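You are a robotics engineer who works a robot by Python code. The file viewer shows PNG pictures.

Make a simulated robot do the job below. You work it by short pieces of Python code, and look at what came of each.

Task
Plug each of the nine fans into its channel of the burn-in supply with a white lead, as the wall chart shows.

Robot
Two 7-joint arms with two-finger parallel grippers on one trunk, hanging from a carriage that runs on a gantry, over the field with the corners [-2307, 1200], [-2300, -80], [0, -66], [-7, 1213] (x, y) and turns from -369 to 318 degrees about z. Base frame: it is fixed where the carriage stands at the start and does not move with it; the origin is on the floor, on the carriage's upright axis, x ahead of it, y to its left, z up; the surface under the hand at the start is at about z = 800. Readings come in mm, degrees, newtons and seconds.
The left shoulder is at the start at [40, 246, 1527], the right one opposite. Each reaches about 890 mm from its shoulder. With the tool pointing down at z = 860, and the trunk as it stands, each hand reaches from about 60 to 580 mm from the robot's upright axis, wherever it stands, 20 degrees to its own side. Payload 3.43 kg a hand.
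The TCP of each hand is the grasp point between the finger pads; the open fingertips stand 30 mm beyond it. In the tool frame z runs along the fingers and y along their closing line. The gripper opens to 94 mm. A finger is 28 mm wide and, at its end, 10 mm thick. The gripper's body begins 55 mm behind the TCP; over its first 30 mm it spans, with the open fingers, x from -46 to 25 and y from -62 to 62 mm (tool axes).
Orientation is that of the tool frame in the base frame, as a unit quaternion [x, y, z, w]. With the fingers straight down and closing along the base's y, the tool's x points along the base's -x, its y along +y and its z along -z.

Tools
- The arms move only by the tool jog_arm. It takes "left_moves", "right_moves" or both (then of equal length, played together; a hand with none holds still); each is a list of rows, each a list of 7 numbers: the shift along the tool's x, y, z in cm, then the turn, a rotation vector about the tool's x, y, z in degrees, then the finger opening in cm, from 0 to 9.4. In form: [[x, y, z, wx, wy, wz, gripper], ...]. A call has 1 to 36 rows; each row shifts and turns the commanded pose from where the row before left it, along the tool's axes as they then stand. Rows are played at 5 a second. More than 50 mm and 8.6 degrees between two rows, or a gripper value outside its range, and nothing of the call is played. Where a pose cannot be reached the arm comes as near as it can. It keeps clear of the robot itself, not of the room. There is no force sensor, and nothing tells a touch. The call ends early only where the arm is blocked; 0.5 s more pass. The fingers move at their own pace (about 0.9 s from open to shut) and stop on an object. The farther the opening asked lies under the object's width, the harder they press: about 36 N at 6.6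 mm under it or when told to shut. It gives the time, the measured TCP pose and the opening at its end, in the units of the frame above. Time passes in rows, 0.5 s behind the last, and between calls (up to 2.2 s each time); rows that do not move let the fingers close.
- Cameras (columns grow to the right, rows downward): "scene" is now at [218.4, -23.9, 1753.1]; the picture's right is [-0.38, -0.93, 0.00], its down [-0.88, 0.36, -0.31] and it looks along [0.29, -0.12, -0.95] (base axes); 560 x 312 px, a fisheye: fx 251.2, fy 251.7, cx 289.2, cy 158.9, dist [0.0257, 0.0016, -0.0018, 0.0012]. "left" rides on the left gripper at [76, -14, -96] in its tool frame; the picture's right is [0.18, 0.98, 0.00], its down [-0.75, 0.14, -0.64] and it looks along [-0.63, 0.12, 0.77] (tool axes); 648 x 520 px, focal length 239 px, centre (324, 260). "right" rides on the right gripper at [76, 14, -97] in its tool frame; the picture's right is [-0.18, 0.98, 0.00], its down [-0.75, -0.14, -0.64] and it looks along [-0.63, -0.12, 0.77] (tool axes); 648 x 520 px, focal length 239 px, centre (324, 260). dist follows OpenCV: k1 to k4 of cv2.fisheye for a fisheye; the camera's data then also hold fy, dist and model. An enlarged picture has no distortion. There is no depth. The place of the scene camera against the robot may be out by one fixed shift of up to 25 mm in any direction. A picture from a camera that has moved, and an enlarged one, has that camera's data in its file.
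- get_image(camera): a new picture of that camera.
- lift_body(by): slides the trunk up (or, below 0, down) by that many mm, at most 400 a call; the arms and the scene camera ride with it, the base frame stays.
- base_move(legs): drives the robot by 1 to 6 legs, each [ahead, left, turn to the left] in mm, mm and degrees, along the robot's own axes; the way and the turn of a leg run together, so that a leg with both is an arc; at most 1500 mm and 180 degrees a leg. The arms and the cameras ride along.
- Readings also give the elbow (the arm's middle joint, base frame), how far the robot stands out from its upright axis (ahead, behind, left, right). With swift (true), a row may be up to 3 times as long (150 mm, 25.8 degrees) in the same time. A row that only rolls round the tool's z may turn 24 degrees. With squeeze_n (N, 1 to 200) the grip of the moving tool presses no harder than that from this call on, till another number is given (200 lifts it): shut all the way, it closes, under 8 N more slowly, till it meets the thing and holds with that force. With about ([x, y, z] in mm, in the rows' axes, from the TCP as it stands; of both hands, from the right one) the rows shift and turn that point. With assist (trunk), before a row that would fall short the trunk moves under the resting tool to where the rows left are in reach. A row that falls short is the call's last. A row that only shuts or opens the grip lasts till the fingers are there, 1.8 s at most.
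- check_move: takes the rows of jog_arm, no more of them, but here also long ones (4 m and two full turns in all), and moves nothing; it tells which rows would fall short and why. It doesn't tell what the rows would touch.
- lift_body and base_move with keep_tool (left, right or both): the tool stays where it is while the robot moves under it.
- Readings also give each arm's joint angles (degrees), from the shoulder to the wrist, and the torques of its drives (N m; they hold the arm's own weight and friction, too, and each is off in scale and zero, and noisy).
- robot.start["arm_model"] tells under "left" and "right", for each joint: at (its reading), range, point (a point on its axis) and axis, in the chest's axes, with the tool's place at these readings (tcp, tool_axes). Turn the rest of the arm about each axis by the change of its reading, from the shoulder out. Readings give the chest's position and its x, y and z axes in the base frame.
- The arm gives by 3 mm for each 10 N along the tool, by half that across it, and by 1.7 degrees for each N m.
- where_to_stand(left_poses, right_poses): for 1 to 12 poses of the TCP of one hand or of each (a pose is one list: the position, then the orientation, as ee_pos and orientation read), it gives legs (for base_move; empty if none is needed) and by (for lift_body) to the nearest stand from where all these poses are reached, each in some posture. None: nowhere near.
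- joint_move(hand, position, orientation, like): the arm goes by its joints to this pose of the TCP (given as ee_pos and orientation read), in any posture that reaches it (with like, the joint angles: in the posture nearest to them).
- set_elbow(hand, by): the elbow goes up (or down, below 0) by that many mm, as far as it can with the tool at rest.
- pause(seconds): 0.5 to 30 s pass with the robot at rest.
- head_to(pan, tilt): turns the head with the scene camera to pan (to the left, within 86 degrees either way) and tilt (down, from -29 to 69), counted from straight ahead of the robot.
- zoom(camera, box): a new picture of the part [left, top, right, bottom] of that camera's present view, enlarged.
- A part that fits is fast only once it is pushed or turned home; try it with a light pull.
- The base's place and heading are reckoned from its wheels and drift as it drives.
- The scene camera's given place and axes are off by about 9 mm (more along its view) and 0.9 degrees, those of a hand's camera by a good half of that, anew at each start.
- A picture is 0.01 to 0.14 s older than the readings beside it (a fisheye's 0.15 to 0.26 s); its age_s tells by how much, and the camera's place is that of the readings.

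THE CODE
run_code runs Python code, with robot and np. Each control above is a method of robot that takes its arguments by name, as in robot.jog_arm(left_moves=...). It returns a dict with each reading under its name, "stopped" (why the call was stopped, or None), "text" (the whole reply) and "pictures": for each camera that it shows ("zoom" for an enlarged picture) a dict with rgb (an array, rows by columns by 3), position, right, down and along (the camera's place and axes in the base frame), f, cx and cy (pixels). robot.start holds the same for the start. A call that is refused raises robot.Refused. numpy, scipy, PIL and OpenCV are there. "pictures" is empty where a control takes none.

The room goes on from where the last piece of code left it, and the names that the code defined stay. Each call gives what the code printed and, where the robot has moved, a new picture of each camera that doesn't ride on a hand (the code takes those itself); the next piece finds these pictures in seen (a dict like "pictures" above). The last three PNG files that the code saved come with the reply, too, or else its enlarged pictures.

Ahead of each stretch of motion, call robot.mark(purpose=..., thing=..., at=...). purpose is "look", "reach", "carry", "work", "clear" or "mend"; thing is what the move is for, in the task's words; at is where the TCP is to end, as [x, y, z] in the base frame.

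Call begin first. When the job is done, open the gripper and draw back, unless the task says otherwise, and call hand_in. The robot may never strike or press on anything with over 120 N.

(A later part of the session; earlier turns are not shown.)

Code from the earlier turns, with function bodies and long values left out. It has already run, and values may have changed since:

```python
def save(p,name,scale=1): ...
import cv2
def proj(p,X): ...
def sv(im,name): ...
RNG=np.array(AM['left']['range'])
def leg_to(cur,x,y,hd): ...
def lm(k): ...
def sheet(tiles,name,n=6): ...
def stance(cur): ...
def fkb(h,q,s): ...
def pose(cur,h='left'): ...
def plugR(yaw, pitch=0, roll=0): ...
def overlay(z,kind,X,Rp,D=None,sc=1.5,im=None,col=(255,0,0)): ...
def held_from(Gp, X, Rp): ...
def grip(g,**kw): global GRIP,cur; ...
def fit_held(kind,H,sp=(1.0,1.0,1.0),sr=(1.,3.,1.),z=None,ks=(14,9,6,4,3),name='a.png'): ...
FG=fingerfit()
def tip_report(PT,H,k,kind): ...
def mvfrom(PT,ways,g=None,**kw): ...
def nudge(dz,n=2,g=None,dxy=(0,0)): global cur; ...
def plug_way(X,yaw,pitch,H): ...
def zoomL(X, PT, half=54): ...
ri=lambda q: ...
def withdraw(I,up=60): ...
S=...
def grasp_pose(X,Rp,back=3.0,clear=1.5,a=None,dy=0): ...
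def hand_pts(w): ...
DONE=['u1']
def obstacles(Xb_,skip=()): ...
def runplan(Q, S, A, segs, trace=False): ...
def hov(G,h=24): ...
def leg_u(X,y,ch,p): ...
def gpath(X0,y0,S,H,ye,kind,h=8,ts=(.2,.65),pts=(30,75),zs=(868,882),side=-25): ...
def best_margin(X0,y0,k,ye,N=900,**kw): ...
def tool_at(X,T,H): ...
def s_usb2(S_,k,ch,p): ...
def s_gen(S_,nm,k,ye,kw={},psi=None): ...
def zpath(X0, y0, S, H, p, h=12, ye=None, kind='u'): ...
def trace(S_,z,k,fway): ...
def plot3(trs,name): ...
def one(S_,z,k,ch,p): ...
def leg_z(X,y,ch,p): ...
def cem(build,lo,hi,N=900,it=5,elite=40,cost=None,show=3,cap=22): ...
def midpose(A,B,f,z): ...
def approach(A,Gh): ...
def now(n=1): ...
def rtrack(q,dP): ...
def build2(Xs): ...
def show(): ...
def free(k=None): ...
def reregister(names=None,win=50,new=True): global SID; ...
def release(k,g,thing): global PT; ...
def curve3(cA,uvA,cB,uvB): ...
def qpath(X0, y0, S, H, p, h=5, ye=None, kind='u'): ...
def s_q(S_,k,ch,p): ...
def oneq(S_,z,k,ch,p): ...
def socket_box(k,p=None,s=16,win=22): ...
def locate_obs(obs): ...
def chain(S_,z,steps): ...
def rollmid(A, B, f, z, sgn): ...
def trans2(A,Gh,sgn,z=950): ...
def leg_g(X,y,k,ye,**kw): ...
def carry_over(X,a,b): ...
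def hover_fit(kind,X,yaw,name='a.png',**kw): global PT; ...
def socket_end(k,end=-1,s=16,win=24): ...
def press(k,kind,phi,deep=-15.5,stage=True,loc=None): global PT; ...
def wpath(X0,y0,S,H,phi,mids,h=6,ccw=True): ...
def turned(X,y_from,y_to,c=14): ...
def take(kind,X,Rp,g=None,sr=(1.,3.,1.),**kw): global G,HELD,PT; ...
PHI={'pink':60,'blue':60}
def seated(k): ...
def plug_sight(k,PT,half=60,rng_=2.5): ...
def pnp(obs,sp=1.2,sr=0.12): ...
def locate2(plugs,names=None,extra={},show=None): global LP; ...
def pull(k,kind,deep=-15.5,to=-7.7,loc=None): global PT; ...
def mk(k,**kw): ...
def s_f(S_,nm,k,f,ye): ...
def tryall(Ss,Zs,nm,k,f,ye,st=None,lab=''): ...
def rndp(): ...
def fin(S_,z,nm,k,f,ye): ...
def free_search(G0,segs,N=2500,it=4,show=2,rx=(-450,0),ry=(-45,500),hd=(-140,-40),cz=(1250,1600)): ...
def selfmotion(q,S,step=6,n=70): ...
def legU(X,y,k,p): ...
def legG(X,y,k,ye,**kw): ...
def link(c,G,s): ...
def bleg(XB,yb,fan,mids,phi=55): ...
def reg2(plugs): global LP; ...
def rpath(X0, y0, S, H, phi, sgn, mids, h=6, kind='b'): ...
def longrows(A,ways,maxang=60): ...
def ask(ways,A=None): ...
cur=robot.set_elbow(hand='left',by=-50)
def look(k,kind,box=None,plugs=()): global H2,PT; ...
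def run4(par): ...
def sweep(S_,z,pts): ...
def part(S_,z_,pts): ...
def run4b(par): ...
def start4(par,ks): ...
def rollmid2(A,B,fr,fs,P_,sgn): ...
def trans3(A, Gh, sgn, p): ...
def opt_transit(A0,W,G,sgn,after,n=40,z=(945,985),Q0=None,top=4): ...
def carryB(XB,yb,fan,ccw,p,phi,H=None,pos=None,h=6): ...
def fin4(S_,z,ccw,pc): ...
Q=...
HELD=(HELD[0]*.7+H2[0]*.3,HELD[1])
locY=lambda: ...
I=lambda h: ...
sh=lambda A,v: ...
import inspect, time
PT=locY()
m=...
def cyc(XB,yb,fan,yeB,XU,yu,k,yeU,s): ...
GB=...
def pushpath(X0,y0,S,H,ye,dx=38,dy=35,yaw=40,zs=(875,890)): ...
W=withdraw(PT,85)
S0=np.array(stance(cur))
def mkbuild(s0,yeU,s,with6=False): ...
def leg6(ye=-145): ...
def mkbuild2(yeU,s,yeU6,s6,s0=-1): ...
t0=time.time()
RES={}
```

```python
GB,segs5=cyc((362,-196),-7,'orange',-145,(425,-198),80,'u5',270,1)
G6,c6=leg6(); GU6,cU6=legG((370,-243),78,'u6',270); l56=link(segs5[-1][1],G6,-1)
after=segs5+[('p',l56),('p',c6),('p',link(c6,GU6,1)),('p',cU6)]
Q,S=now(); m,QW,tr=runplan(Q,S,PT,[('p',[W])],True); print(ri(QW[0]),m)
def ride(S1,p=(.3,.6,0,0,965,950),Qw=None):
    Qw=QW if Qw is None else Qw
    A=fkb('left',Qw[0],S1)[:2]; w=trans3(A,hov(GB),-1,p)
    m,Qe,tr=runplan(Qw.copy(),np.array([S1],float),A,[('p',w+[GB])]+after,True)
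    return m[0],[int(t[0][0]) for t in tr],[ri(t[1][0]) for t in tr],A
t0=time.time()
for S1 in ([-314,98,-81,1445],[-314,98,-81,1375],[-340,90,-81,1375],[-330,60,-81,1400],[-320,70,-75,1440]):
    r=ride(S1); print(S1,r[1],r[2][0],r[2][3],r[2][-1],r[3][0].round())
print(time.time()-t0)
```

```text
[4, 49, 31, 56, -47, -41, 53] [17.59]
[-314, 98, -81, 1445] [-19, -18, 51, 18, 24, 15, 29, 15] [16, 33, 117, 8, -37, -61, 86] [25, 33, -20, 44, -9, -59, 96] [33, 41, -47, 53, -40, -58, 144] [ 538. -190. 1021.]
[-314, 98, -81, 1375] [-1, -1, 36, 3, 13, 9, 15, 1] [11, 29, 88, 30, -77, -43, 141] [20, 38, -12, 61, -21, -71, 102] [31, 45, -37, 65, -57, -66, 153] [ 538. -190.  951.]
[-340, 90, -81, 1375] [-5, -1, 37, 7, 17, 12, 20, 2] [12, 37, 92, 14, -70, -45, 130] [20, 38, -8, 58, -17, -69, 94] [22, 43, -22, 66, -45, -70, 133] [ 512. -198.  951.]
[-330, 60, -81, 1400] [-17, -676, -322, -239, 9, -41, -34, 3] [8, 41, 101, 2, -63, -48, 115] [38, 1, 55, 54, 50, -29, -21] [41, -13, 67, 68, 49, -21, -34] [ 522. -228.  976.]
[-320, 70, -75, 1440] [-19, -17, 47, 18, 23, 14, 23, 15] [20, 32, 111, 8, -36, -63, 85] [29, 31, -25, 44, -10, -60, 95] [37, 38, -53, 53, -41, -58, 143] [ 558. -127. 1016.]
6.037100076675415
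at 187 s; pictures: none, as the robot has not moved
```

```python
def ride_batch(Xs):
    # Xs: x,y,hd,z,s1,s2,dx,dy
    Qg=[];m0=[]
    for x in Xs:
        A=fkb('left',QW[0],x[:4])[:2]; w=trans3(A,hov(GB),-1,(x[4],x[5],x[6],x[7],min(A[0][2],975),945))
        m,Qe=runplan(QW.copy(),np.array([x[:4]],float),A,[('p',w+[GB])]); Qg.append(Qe[0]); m0.append(m[0])
    m,Qe,tr=runplan(np.array(Qg),Xs[:,:4].copy(),GB,after,True); m0=np.array(m0)
    return np.minimum(m,m0),Qe,[(m0,np.array(Qg))]+tr
t0=time.time()
x,qs=cem(ride_batch,[-340,40,-95,1400,-.1,.3,-50,-20],[-240,170,-68,1490,1.,1.1,50,60],N=70,it=5,elite=8,show=4)
print(x.round(2),[ri(q) for q in qs],time.time()-t0)
```

```text
[-323, 109, -76, 1413, 0, 0, 49, 0] [13, 13, 44, 16, 23, 12, 28, 12] end [40, 35, -48, 49, -41, -61, 138]
[-302, 126, -77, 1417, 0, 0, 47, -4] [14, 21, 45, 15, 16, 12, 25, 12] end [42, 34, -52, 47, -43, -60, 143]
[-323, 109, -76, 1412, 0, 0, 50, -1] [16, 16, 44, 16, 23, 12, 28, 12] end [40, 35, -47, 49, -40, -61, 137]
[-320, 118, -76, 1411, 0, 0, 36, -4] [16, 17, 44, 15, 22, 12, 28, 12] end [40, 35, -47, 48, -41, -61, 137]
[-323.02  108.68  -75.65 1412.66    0.17    0.3    48.61   -0.02] [[23, 29, 101, 16, -49, -60, 104], [31, 37, -38, 52, -24, -33, 72], [43, 50, -99, 58, -13, -57, -29], [36, 30, -27, 39, -13, -60, 97], [16, 7, 72, 51, -55, -33, 144], [35, 38, -64, 75, -23, -50, 101], [56, 39, -119, 57, -33, -55, -1], [40, 35, -48, 49, -41, -61, 138]] 53.70053577423096
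at 187 s; pictures: none, as the robot has not moved
```

```python
Xs=np.array([[x_,y_,h_,z_,.17,.35,40,0] for x_,y_,h_,z_ in ([-305,105,-78,1430],[-290,100,-80,1440],[-290,80,-78,1440],[-305,70,-76,1430],[-280,110,-80,1450],[-300,90,-74,1440],[-310,60,-72,1430],[-285,60,-76,1450],[-300,40,-72,1440],[-270,80,-78,1460])],float)
m,Qe,tr=ride_batch(Xs)
for i in range(len(Xs)): print(ri(Xs[i,:4]),[int(t[0][i]) for t in tr],ri(tr[0][1][i]),ri(tr[3][1][i]),ri(tr[4][1][i]),ri(Qe[i]))
print(RNG.T)
```

```text
[-305, 105, -78, 1430] [7, -8, 47, 16, 19, 13, 25, 13] [18, 30, 102, 13, -52, -55, 106] [30, 32, -26, 44, -13, -61, 100] [10, 7, 67, 52, -54, -26, 148] [39, 38, -52, 51, -44, -59, 147]
[-290, 100, -80, 1440] [4, -7, 49, 15, 15, 12, 24, 10] [14, 29, 102, 14, -57, -52, 109] [25, 34, -23, 49, -13, -63, 102] [6, 7, 65, 54, -54, -21, 152] [38, 40, -57, 54, -48, -57, 156]
[-290, 80, -78, 1440] [3, -7, 47, 14, 16, 11, 21, 7] [14, 29, 101, 14, -58, -53, 110] [23, 34, -23, 52, -13, -64, 102] [6, 6, 66, 54, -56, -23, 151] [39, 41, -61, 57, -49, -56, 159]
[-305, 70, -76, 1430] [4, -7, 48, 14, 21, 11, 22, 12] [16, 30, 101, 13, -56, -56, 108] [25, 33, -23, 52, -12, -64, 98] [11, 6, 73, 53, -58, -31, 145] [38, 41, -57, 58, -48, -58, 154]
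[-280, 110, -80, 1450] [3, -11, 46, 17, 11, 7, 21, 11] [15, 28, 102, 13, -54, -51, 106] [28, 32, -27, 45, -13, -61, 105] [3, 9, 56, 53, -49, -14, 157] [40, 37, -59, 50, -46, -56, 155]
[-300, 90, -74, 1440] [0, -14, 40, 17, 15, 13, 18, 16] [20, 29, 100, 10, -47, -56, 99] [34, 29, -32, 40, -13, -59, 101] [9, 9, 56, 49, -52, -20, 152] [42, 34, -59, 48, -43, -57, 147]
[-310, 60, -72, 1430] [4, -10, 43, 16, 22, 11, 18, 14] [20, 29, 99, 11, -51, -58, 102] [29, 31, -28, 48, -12, -62, 98] [12, 6, 68, 51, -57, -30, 145] [41, 37, -59, 55, -46, -58, 150]
[-285, 60, -76, 1450] [0, -15, 44, 15, 15, 10, 16, 4] [14, 30, 101, 10, -55, -53, 105] [22, 33, -25, 54, -12, -63, 102] [4, 7, 61, 53, -55, -19, 152] [41, 40, -66, 58, -49, -55, 163]
[-300, 40, -72, 1440] [0, -14, 42, 15, 21, 11, 14, 9] [17, 30, 100, 9, -52, -57, 102] [24, 32, -26, 54, -11, -63, 98] [9, 6, 67, 51, -59, -27, 146] [41, 39, -65, 59, -48, -56, 158]
[-270, 80, -78, 1460] [0, -16, 42, 16, 8, 2, 15, 3] [13, 28, 100, 11, -56, -50, 106] [24, 33, -28, 51, -13, -62, 106] [0, 9, 50, 54, -49, -10, 159] [41, 38, -67, 54, -48, -54, 163]
[[ -66.  -23. -147.    2.  -84. -115. -172.]
 [ 170.  147.  147.  144.   84.  115.  172.]]
at 187 s; pictures: none, as the robot has not moved
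```

```python
def ride_batch(Xs):
    Qg=[];m0=[]
    for x in Xs:
        A=fkb('left',QW[0],x[:4])[:2]; w=trans3(A,hov(GB),-1,(x[4],x[5],x[6],x[7],min(A[0][2],975),945))
        m,Qe=runplan(QW.copy(),np.array([x[:4]],float),A,([('e',x[8:9])] if len(x)>8 else [])+[('p',w+[GB])]); Qg.append(Qe[0]); m0.append(m[0])
    m,Qe,tr=runplan(np.array(Qg),Xs[:,:4].copy(),GB,after,True); m0=np.array(m0)
    return np.minimum(m,m0),Qe,[(m0,np.array(Qg))]+tr
t0=time.time()
x,qs=cem(ride_batch,[-350,40,-92,1390,-.1,.3,-50,-20,-100],[-270,170,-68,1480,1.,1.1,60,60,60],N=90,it=6,elite=10,show=4)
print(x.round(2),[ri(q) for q in qs],time.time()-t0)
```

```text
[-338, 160, -85, 1414, 0, 1, 33, 58, -56] [22, 23, 45, 15, 17, 15, 44, 15] end [26, 33, -18, 49, -12, -68, 100]
[-340, 160, -85, 1406, 0, 1, 28, 60, -58] [22, 24, 46, 18, 17, 15, 42, 15] end [26, 32, -16, 51, -8, -69, 94]
[-338, 158, -85, 1411, 0, 1, 26, 60, -58] [21, 23, 45, 17, 17, 15, 43, 15] end [26, 33, -17, 50, -9, -68, 96]
[-341, 159, -85, 1407, 1, 1, 30, 59, -58] [22, 24, 45, 16, 17, 15, 42, 16] end [26, 32, -16, 50, -6, -69, 93]
[-338.24  159.52  -85.24 1413.73    0.49    0.86   32.6    58.25  -56.46] [[33, 29, 124, 32, 0, -77, 54], [22, 28, 4, 47, -16, -40, 35], [24, 53, -69, 53, -2, -55, -47], [35, 29, -8, 28, 7, -56, 70], [38, 9, 119, 53, -33, -64, 93], [14, 29, -22, 73, -10, -54, 63], [38, 50, -87, 55, -15, -59, -30], [26, 33, -18, 49, -12, -68, 100]] 73.90220165252686
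at 187 s; pictures: none, as the robot has not moved
```

```python
PHI['yellow']=53
robot.mark(purpose='clear',thing='let go of the plug in the yellow fan',at=W[0].round(1).tolist())
grip(2.0); DONE.append('yellow')
PT=locate2(['u3','u2','blue'],names=[]); z=zoomL(lm('yellow')+[0,0,8],PT,40); save(z,'a.png',1.2)
print(PT[0], cur['left_ee_pos'])
```

```text
t 188.3 grip 19.7 None
u3 score 3.58; u2 score 3.07; blue score 3.5; used ['u3', 'u2', 'blue'] view corr [-1.3   0.44 -0.74 -0.01  0.04 -0.02] max res 0.3
[ 557.71 -372.86  863.22] [558.1, -370.7, 863.1]
at 188 s; pictures: scene, a.png
```

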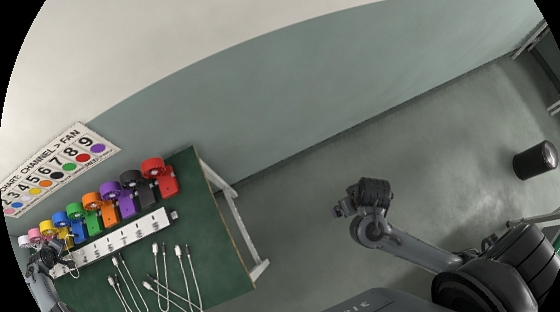

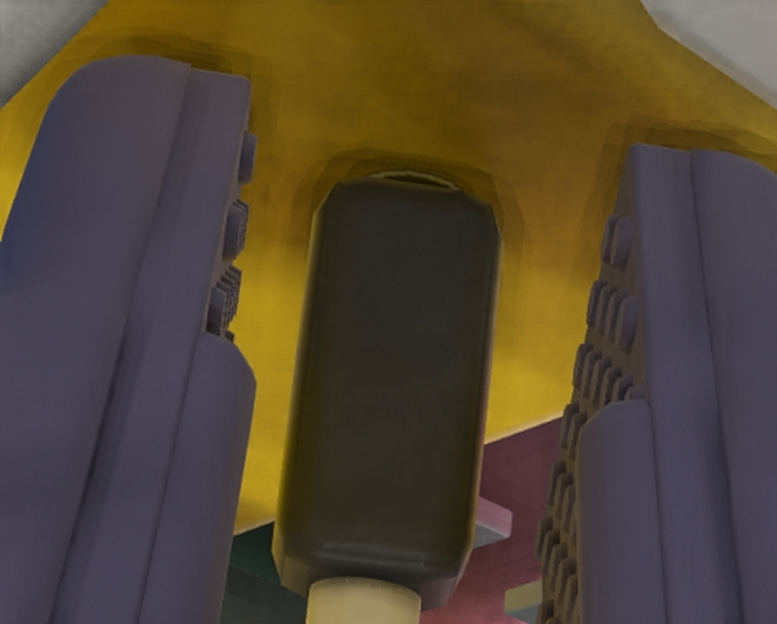

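```python
tl=[]
for k,h in (('blue',54),('yellow',27),('pink',22),('white',22)):
    z=zoomL(lm(k)+[0,0,4],PT,h); im=cv2.resize(z['rgb'],(648,520)); im=np.clip((im/255.)**.6*255,0,255).astype(np.uint8); tl.append(im)
    c=z['position']; print(k,'elev',np.degrees(np.arctan2(c[2]-826,np.hypot(*(c-lm(k))[:2]))).round(1), np.linalg.norm(c-lm(k)).round())
sheet(tl,'a.png',2)
```

```text
blue elev 36.2 129.0
yellow elev 30.0 152.0
pink elev 20.8 214.0
white elev 15.2 291.0
at 188 s; pictures: a.png
```

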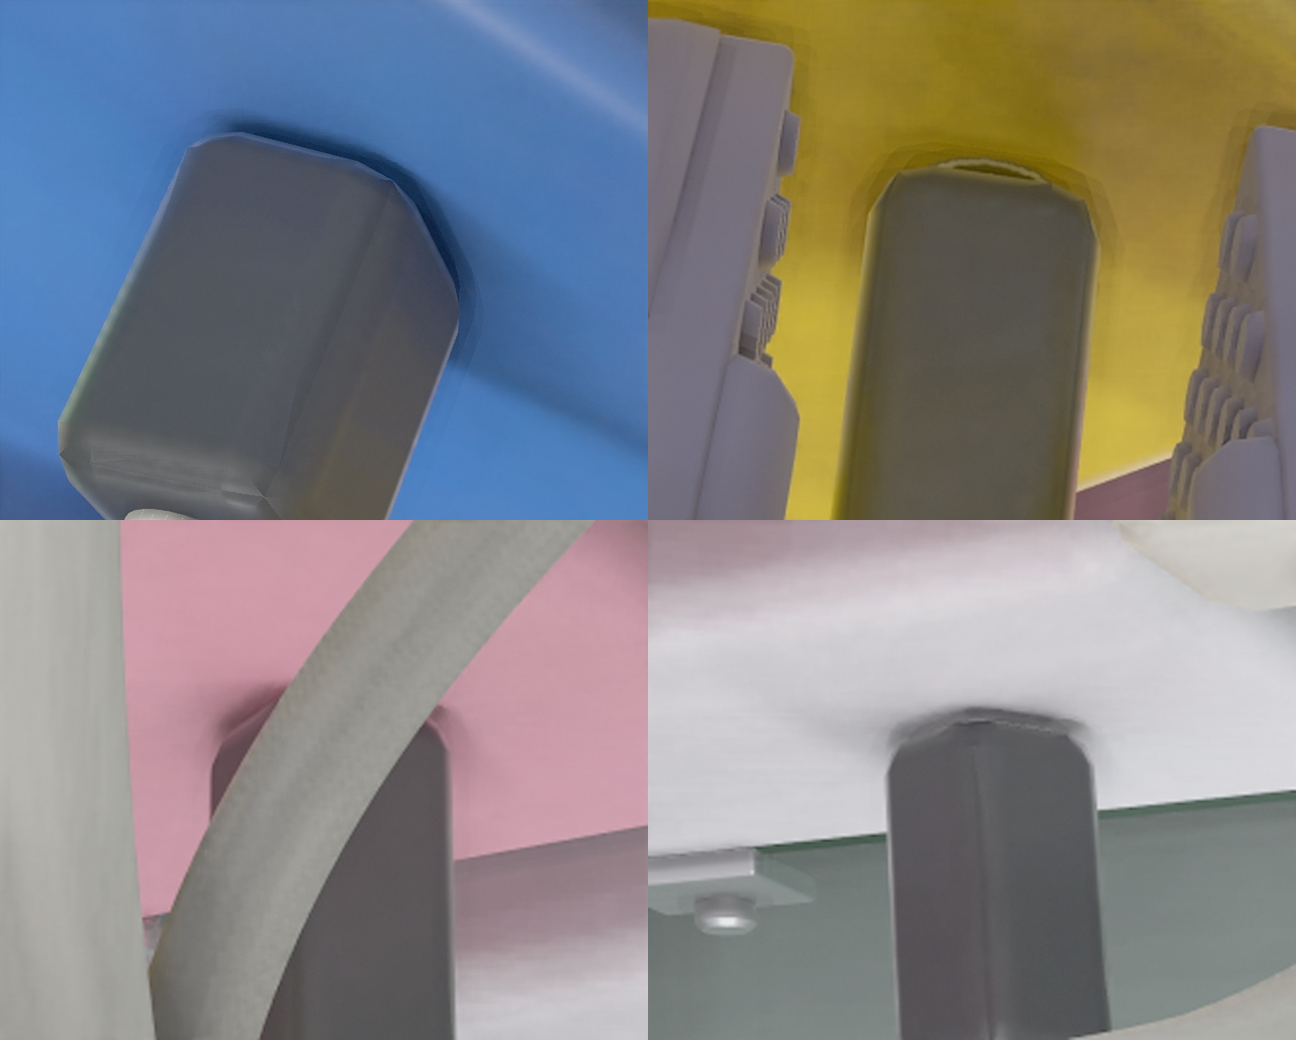

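```python
robot.mark(purpose='work',thing='press the round plug fully home in the yellow fan',at=(PT[0]-[0,0,1]).round(1).tolist())
grip(0.); print(cur['left_ee_pos'],cur['left_joint torques'])
nudge(-10.,n=3)
PT=locY(); e=tip_report(PT,HELD,'yellow','b'); z=zoomL(lm('yellow')+[0,0,4],PT,27); im=cv2.resize(z['rgb'],(648,520)); im=np.clip((im/255.)**.6*255,0,255).astype(np.uint8)
sheet([tl[1],im],'a.png',2)
```

```text
t 188.8 grip 10.6 None
[557.9, -370.5, 862.9] [11.57, 17.66, 3.78, 5.0, 0.51, 0.76, -0.12]
t 189.8 stop None read [560.4, -372.4, 861.6] grip 10.7 torq [5.99, 11.01, 0.98, 0.62, 2.84, -0.01, -0.22]
u3 score 3.57; u2 score 3.21; blue score 3.51; used ['u3', 'u2', 'blue'] view corr [-1.58  0.86 -0.16 -0.02  0.05 -0.02] max res 0.7
tip - socket [ 0.96 -2.   -9.3 ] axis [-0.1 -0.6] yaw of width -53.5
at 190 s; pictures: scene, a.png
```

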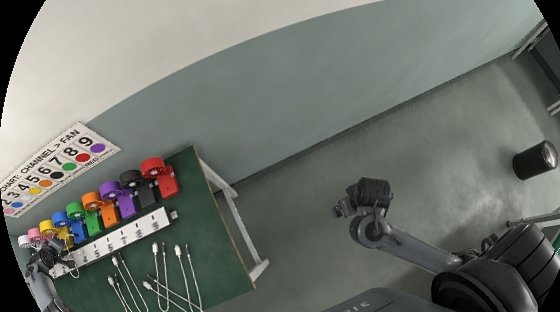

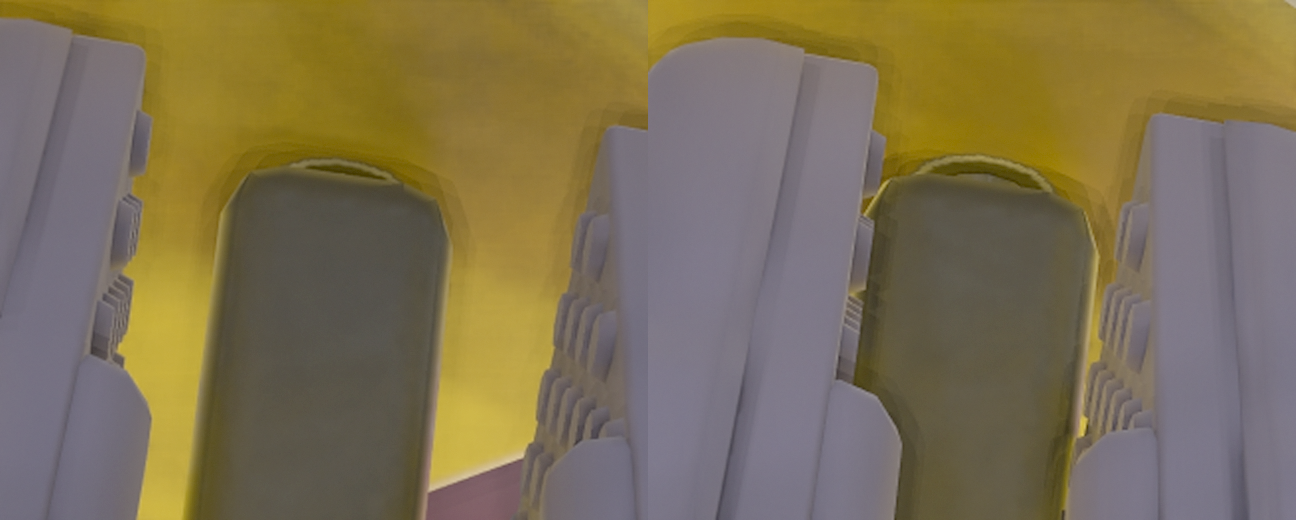

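```python
nudge(0.,n=2,dxy=(-2.2,3.2))
PT=locY(); e=tip_report(PT,HELD,'yellow','b'); z=zoomL(lm('yellow')+[0,0,4],PT,27); im2=cv2.resize(z['rgb'],(648,520)); im2=np.clip((im2/255.)**.6*255,0,255).astype(np.uint8)
sheet([im,im2],'a.png',2)
```

```text
t 190.5 stop None read [560.3, -372.4, 861.4] grip 10.6 torq [4.18, 11.62, 1.23, -0.39, 0.85, -1.19, -0.24]
u3 score 3.6; u2 score 3.1; blue score 3.52; used ['u3', 'u2', 'blue'] view corr [-0.56  0.7  -0.69 -0.01  0.04 -0.04] max res 0.4
tip - socket [ 1.27 -2.44 -9.4 ] axis [ 0.4 -1. ] yaw of width -53.4
at 190 s; pictures: scene, a.png
```

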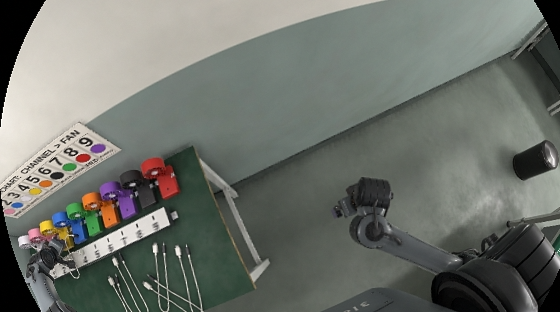

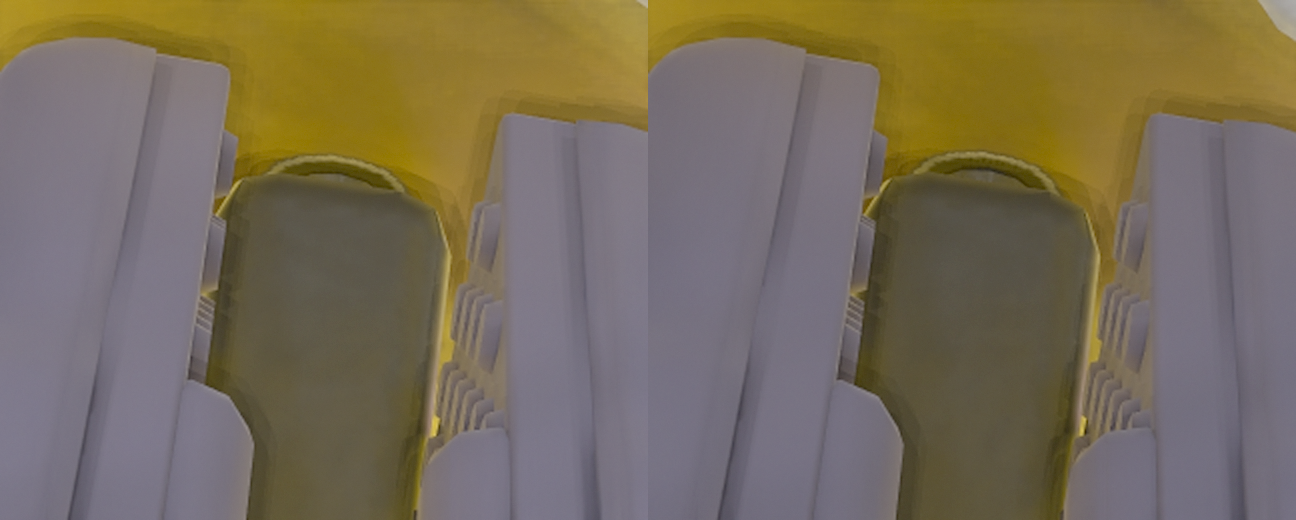

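```python
H2=fit_held('b',HELD,sp=(1.5,1.,1.5),sr=(1,6,1),name='a.png'); print(HELD[0],np.degrees(np.arctan2(HELD[1][2,0],HELD[1][0,0])))
tip_report(PT,H2,'yellow','b')
z=zoomL(lm('yellow')+[0,0,18],PT,44); im3=np.clip((z['rgb']/255.)**.6*255,0,255).astype(np.uint8); sv(cv2.resize(im3,None,fx=1.6,fy=1.6,interpolation=cv2.INTER_CUBIC),'b.png')
print(cur['left_ee_pos'],cur['left_joint angles'])
```

```text
held shift(d,w,u) [-1.72 -0.17  3.73] turn [-0.25 -1.47 -1.23] sd [0.28 0.05 0.44 1.05 1.06 0.38] med 0.35 n 60 X [ 2.24 -0.4  39.61] tilt 56.5
[-0.03 -0.49 43.04] 58.05465692426693
tip - socket [-0.83  0.99 -7.76] axis [0.5 0.9] yaw of width -53.1
[560.3, -372.4, 861.4] [24.3, 47.4, 18.1, 22.4, -29.4, -26.0, 30.2]
at 190 s; pictures: a.png, b.png
```

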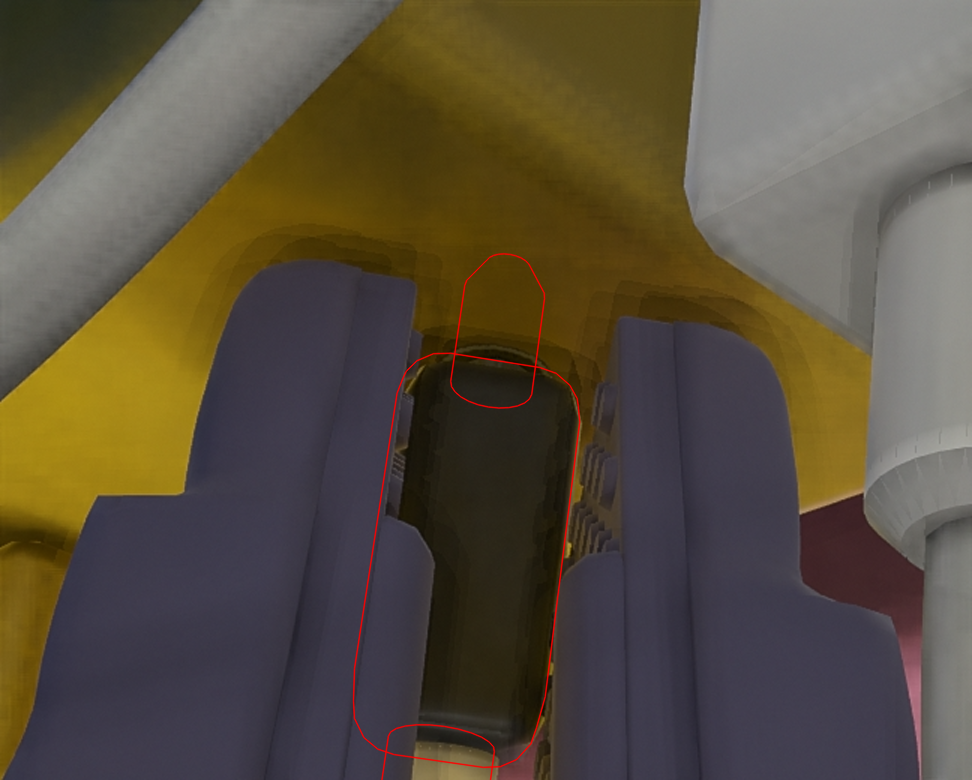

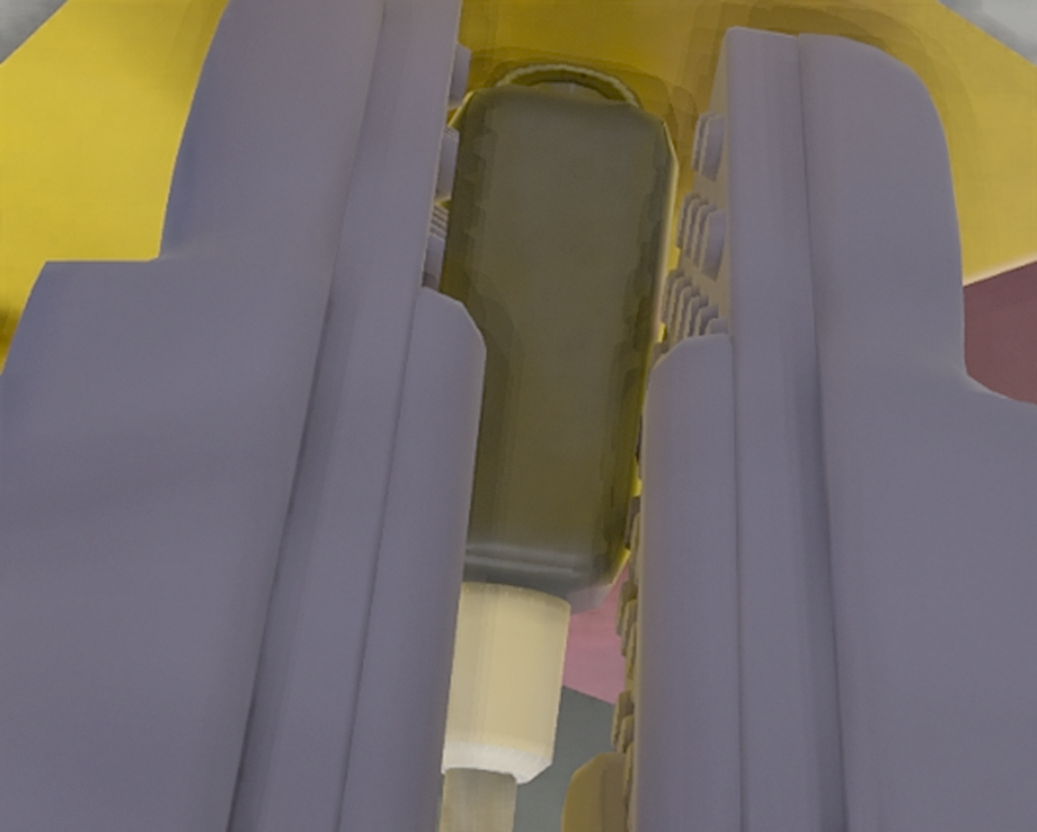

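```python
z=zoomL(lm('yellow')+[0,0,16],PT,44); z['rgb']=np.clip((z['rgb']/255.)**.6*255,0,255).astype(np.uint8)
Xh,Rh=PT[0]+PT[1]@HELD[0],PT[1]@HELD[1]
a=overlay(z,'b',Xh,Rh,sc=1.5); b=overlay(z,'b',*seated('yellow'),sc=1.5)
an=np.linspace(0,2*np.pi,33); o=np.c_[3.3*np.cos(an),3.3*np.sin(an),0*an]
for im_ in (a,b): cv2.polylines(im_,[((proj(z,lm('yellow')+o)*1.5-.5)*16).astype(np.int32)],True,(0,255,255),1,cv2.LINE_AA,4)
sv(np.hstack([a[:,200:850],b[:,200:850]]),'a.png'); save(LP,'l0.png',1.5)
```

```text
at 190 s; pictures: a.png, l0.png
```

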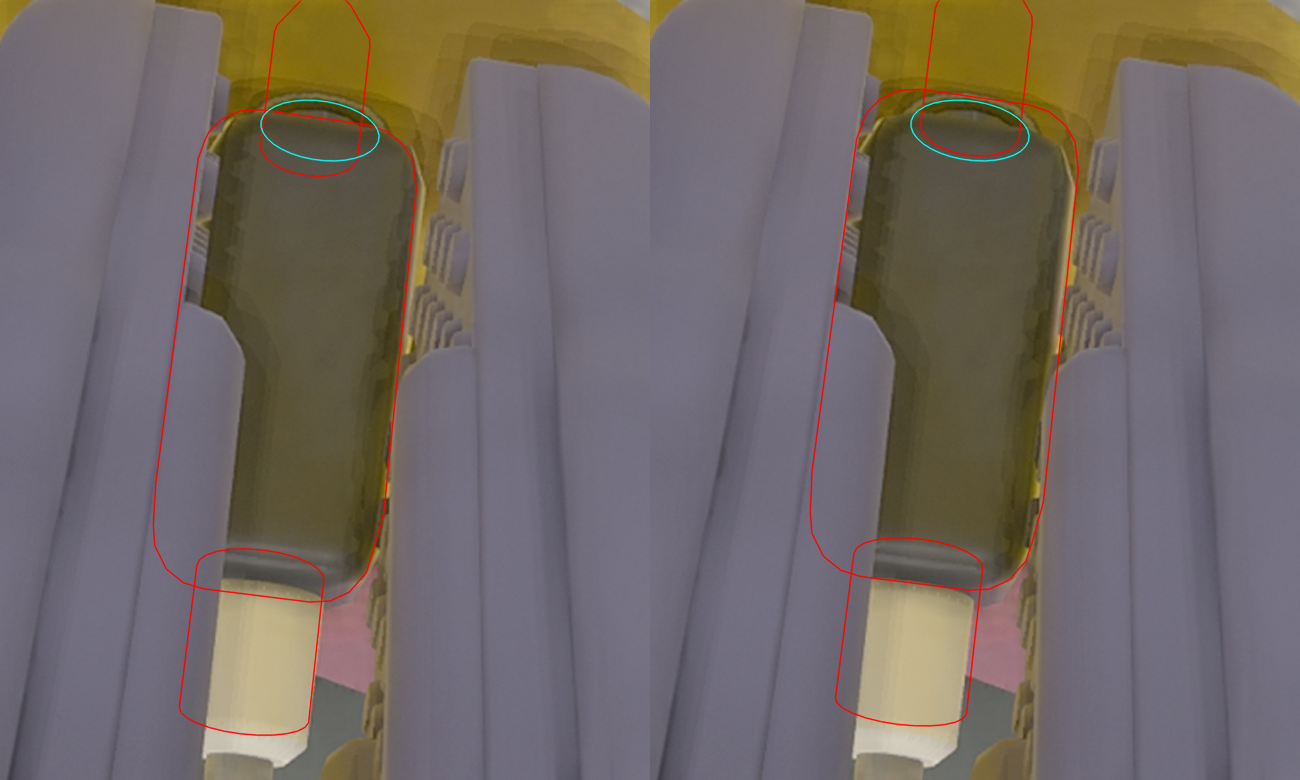

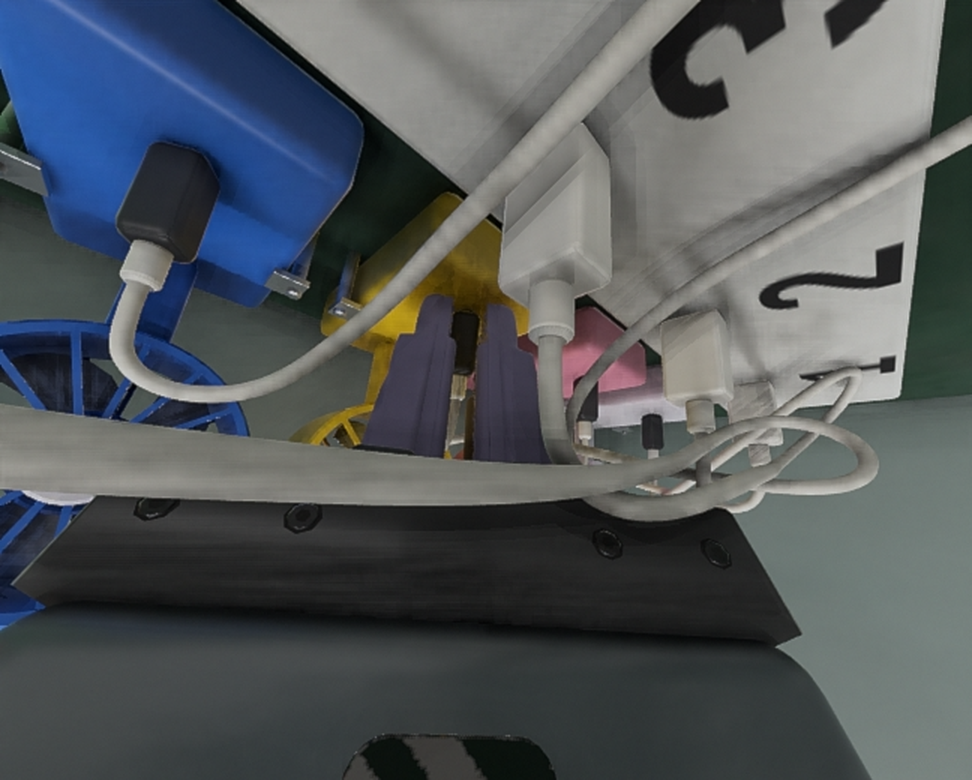

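```python
robot.mark(purpose='mend',thing='take the round plug higher so the hand clears the cord of channel 3, and press it home in the yellow fan',at=(PT[0]+[0,0,6]).round(1).tolist())
def rowsW(steps):
    T=pose(cur)[1]; return [[*map(float,T.T@np.array(s[:3],float)/10),0,0,0,float(s[3])] for s in steps]
cur=robot.jog_arm(left_moves=rowsW([(1.1,-1.6,5,0),(1.1,-1.6,5,0),(0,0,0,1.8),(0,0,3.5,1.8),(0,0,3.5,1.8)])); GRIP=1.8; show(); print(cur['left_joint torques'])
PT=locY(); print(PT[0]); tip_report(PT,HELD,'yellow','b')
z=zoomL(lm('yellow')+[0,0,16],PT,44); z['rgb']=np.clip((z['rgb']/255.)**.6*255,0,255).astype(np.uint8); sv(overlay(z,'b',*seated('yellow'),sc=1.5),'a.png'); save(LP,'l0.png',1.5)
```

```text
t 192.1 None tcp [559.5, -370.9, 868.6] q [23, 48, 18, 25, -31, -28, 32] st [-220.7  120.4  -94.1 1375. ] right [-471.8, -82.0, 879.0] elbow [269.3, -71.0, 1181.2]
[12.39, 18.41, 4.44, 4.08, 0.34, 0.84, -0.22]
u3 score 3.67; u2 score 3.18; blue score 3.45; used ['u3', 'u2', 'blue'] view corr [-2.04  0.18 -0.85 -0.    0.07 -0.03] max res 0.2
[ 558.06 -372.13  869.29]
tip - socket [ 0.21  0.68 -2.61] axis [-0.1  0. ] yaw of width -53.1
at 192 s; pictures: scene, a.png, l0.png
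```

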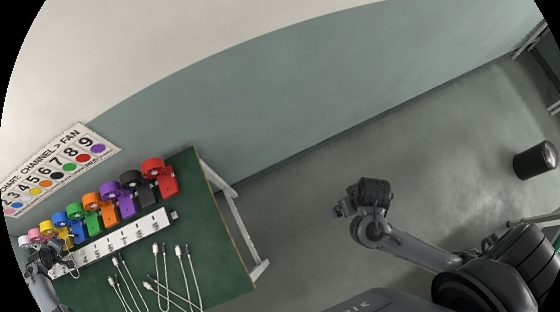

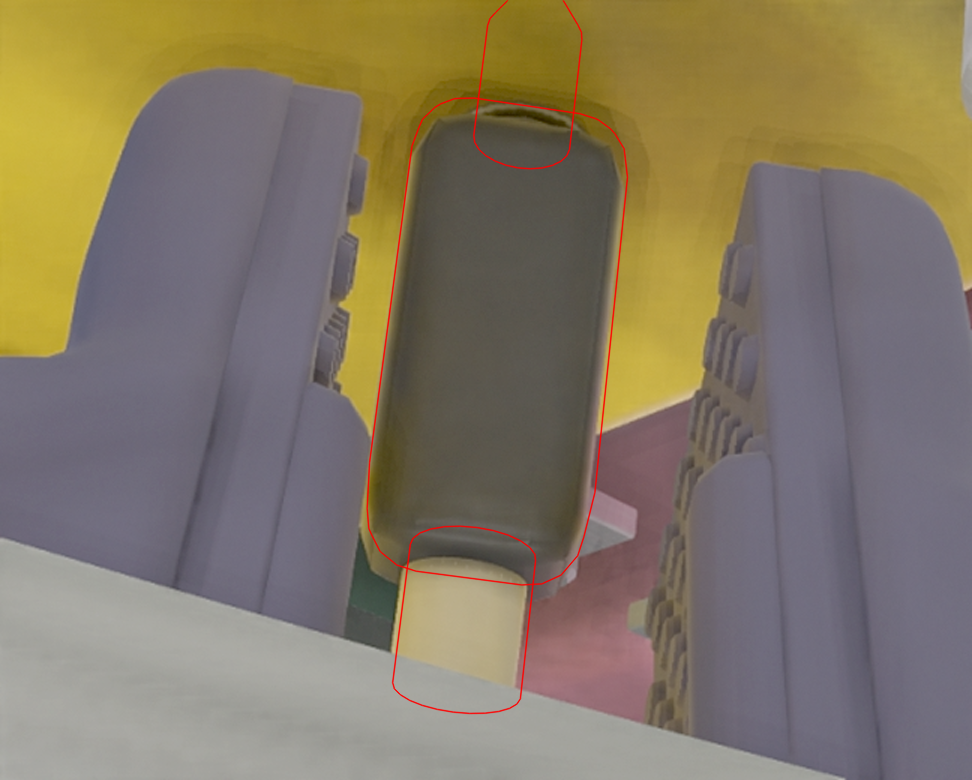

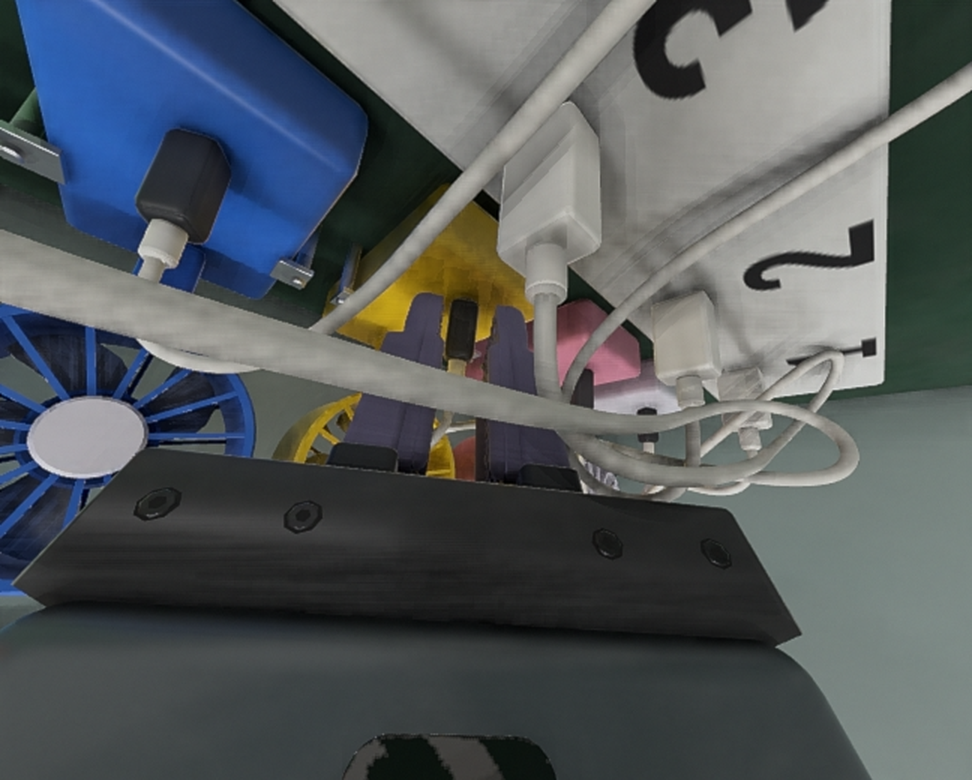

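```python
robot.mark(purpose='work',thing='press the round plug fully home in the yellow fan',at=(PT[0]-[0,0,1.5]).round(1).tolist())
grip(0.); z0=cur['left_ee_pos']; print(z0)
nudge(-8.5,n=3)
PT=locY(); print(PT[0])
z=zoomL(lm('yellow')+[0,0,16],PT,44); z['rgb']=np.clip((z['rgb']/255.)**.6*255,0,255).astype(np.uint8); sv(np.hstack([overlay(z,'b',*seated('yellow'),sc=1.5)[:,200:850],cv2.resize(z['rgb'],None,fx=1.5,fy=1.5,interpolation=cv2.INTER_CUBIC)[:,200:850]]),'a.png'); save(LP,'l0.png',1.5)
```

```text
t 192.9 grip 10.9 None
[558.9, -370.9, 870.9]
t 193.9 stop None read [560.4, -373.3, 869.8] grip 10.9 torq [6.11, 12.52, 2.15, 1.09, 1.15, -0.22, -0.15]
u3 score 3.65; u2 score 3.27; blue score 3.4; used ['u3', 'u2', 'blue'] view corr [-2.67  0.32  0.69 -0.01  0.06 -0.01] max res 0.4
[ 559.64 -375.18  869.38]
at 194 s; pictures: scene, a.png, l0.png
```

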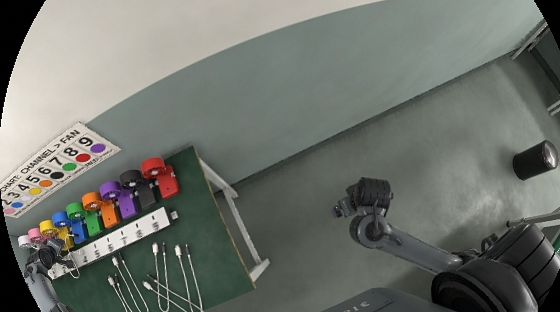

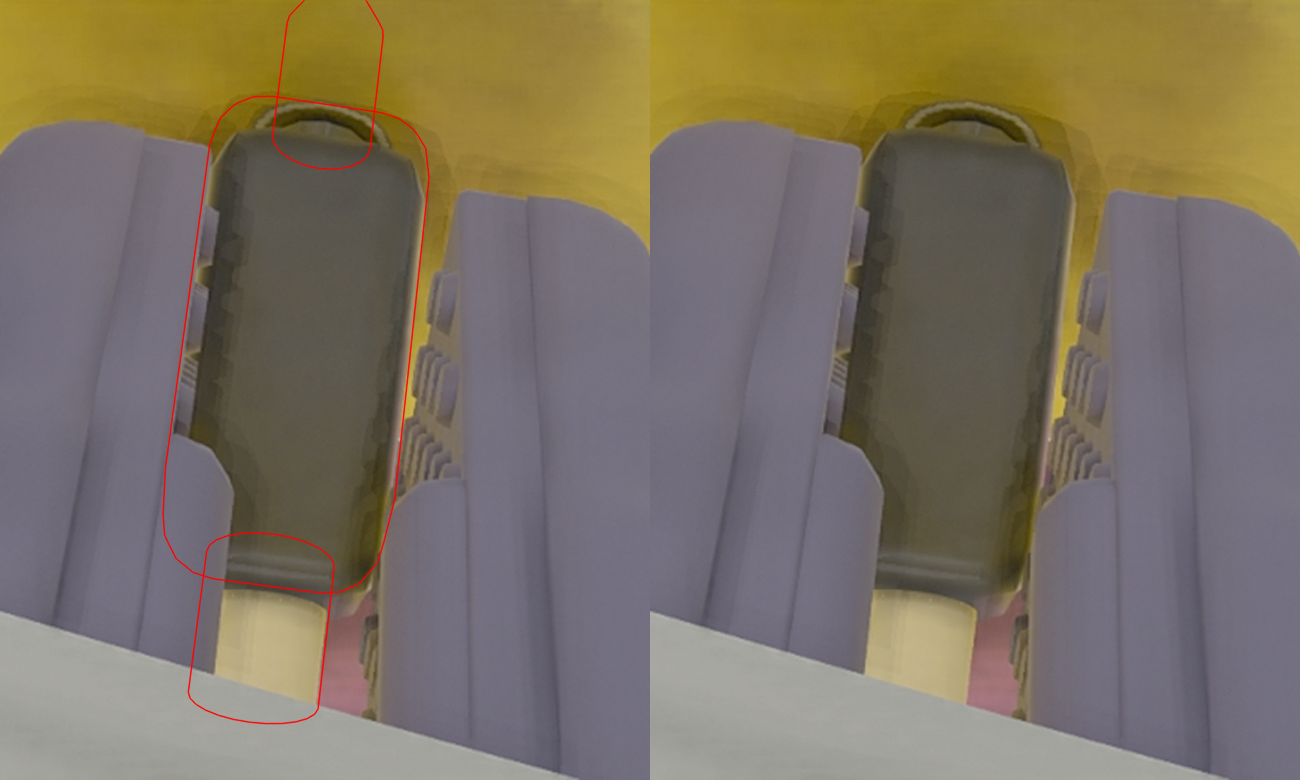

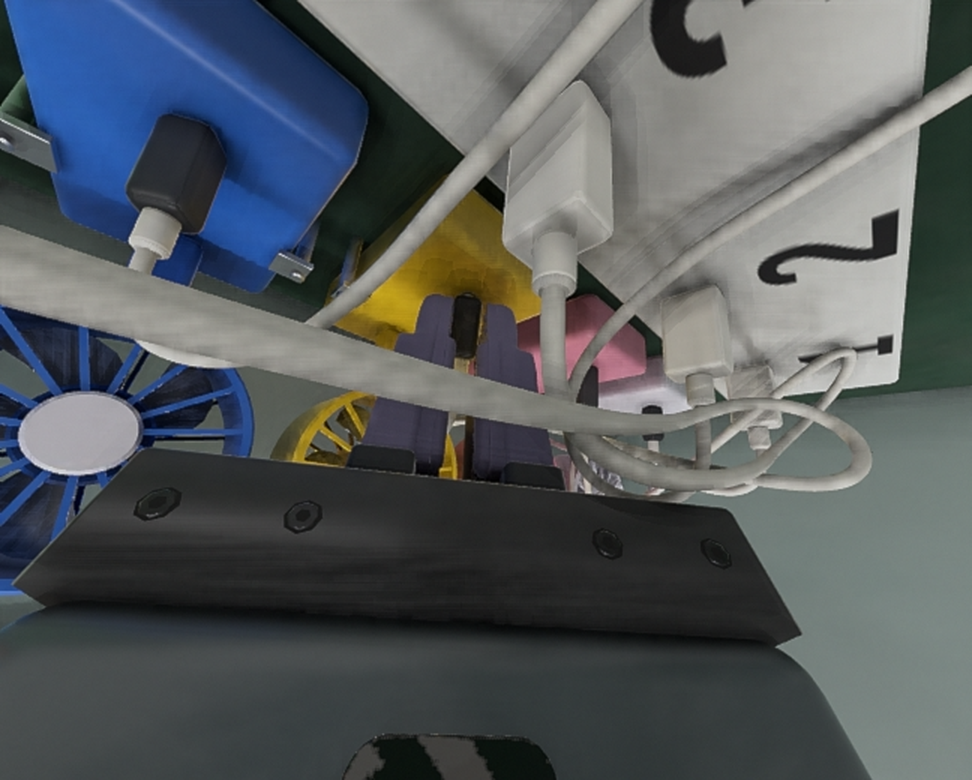

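```python
robot.mark(purpose='work',thing='light pull on the plug in the yellow fan',at=(PT[0]+[0,0,1.5]).round(1).tolist())
nudge(11.5,n=3)
PT=locY(); print(PT[0], robot.get_image(camera='left')['left_ee_pos'] if 0 else '')
z=zoomL(lm('yellow')+[0,0,16],PT,44); z['rgb']=np.clip((z['rgb']/255.)**.6*255,0,255).astype(np.uint8); sv(np.hstack([overlay(z,'b',*seated('yellow'),sc=1.5)[:,200:850],cv2.resize(z['rgb'],None,fx=1.5,fy=1.5,interpolation=cv2.INTER_CUBIC)[:,200:850]]),'a.png')
```

```text
t 194.8 stop None read [558.7, -371.6, 870.9] grip 10.9 torq [13.36, 20.14, 5.15, 4.64, 0.05, 0.52, -0.18]
u3 score 3.5; u2 score 3.19; blue score 3.34; used ['u3', 'u2', 'blue'] view corr [-2.64  0.83  1.03  0.    0.05  0.03] max res 0.2
[ 557.48 -373.73  870.37]
at 195 s; pictures: scene, a.png
```

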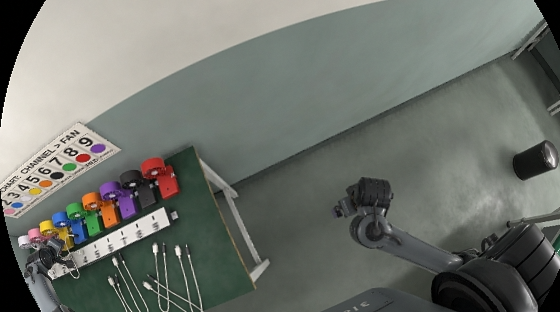

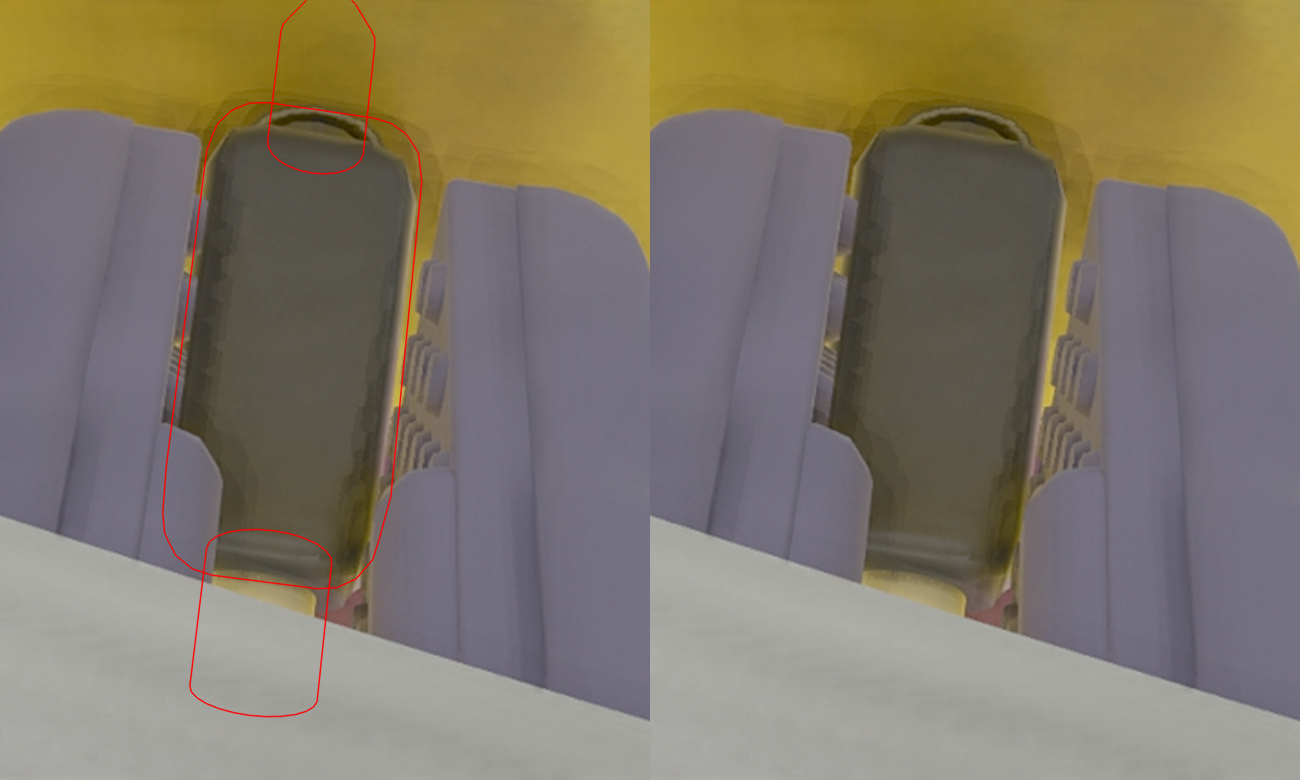

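```python
W=withdraw(PT,80)
robot.mark(purpose='clear',thing='let go of the plug in the yellow fan',at=W[0].round(1).tolist())
grip(2.0); print(cur['left_ee_pos'],cur['left_joint torques'])
PT=locY(); print(PT[0])
z=zoomL(lm('yellow')+[0,0,16],PT,44); z['rgb']=np.clip((z['rgb']/255.)**.6*255,0,255).astype(np.uint8); sv(overlay(z,'b',*seated('yellow'),sc=1.5),'a.png')
mvfrom(PT,[(PT[0]-PT[1][:,2]*22+[0,0,8],PT[1]),W]); PT=locate2(['u3','u4','blue']); print(PT[0],W[0]); save(LP,'l0.png',1.5)
```

```text
t 195.6 grip 19.6 None
[558.1, -371.2, 872.5] [12.11, 19.13, 4.9, 4.22, 0.57, 0.71, -0.2]
u3 score 3.62; u2 score 3.16; blue score 3.11; used ['u3', 'u2', 'blue'] view corr [-1.8   0.57  0.2  -0.02  0.04  0.07] max res 0.6
[ 557.65 -372.71  873.28]
t 196.5 stop None read [544.6, -354.3, 952.5] grip 19.6 q [4, 51, 28, 56, -47, -39, 56] chest 1374.9
u3 score 2.96; blue score 3.7; used ['u3', 'blue'] view corr [-1.1  -0.25 -0.87 -0.03  0.06 -0.  ] max res 0.3
[ 543.75 -355.24  952.67] [ 543.25 -354.54  953.5 ]
at 196 s; pictures: scene, a.png, l0.png
```

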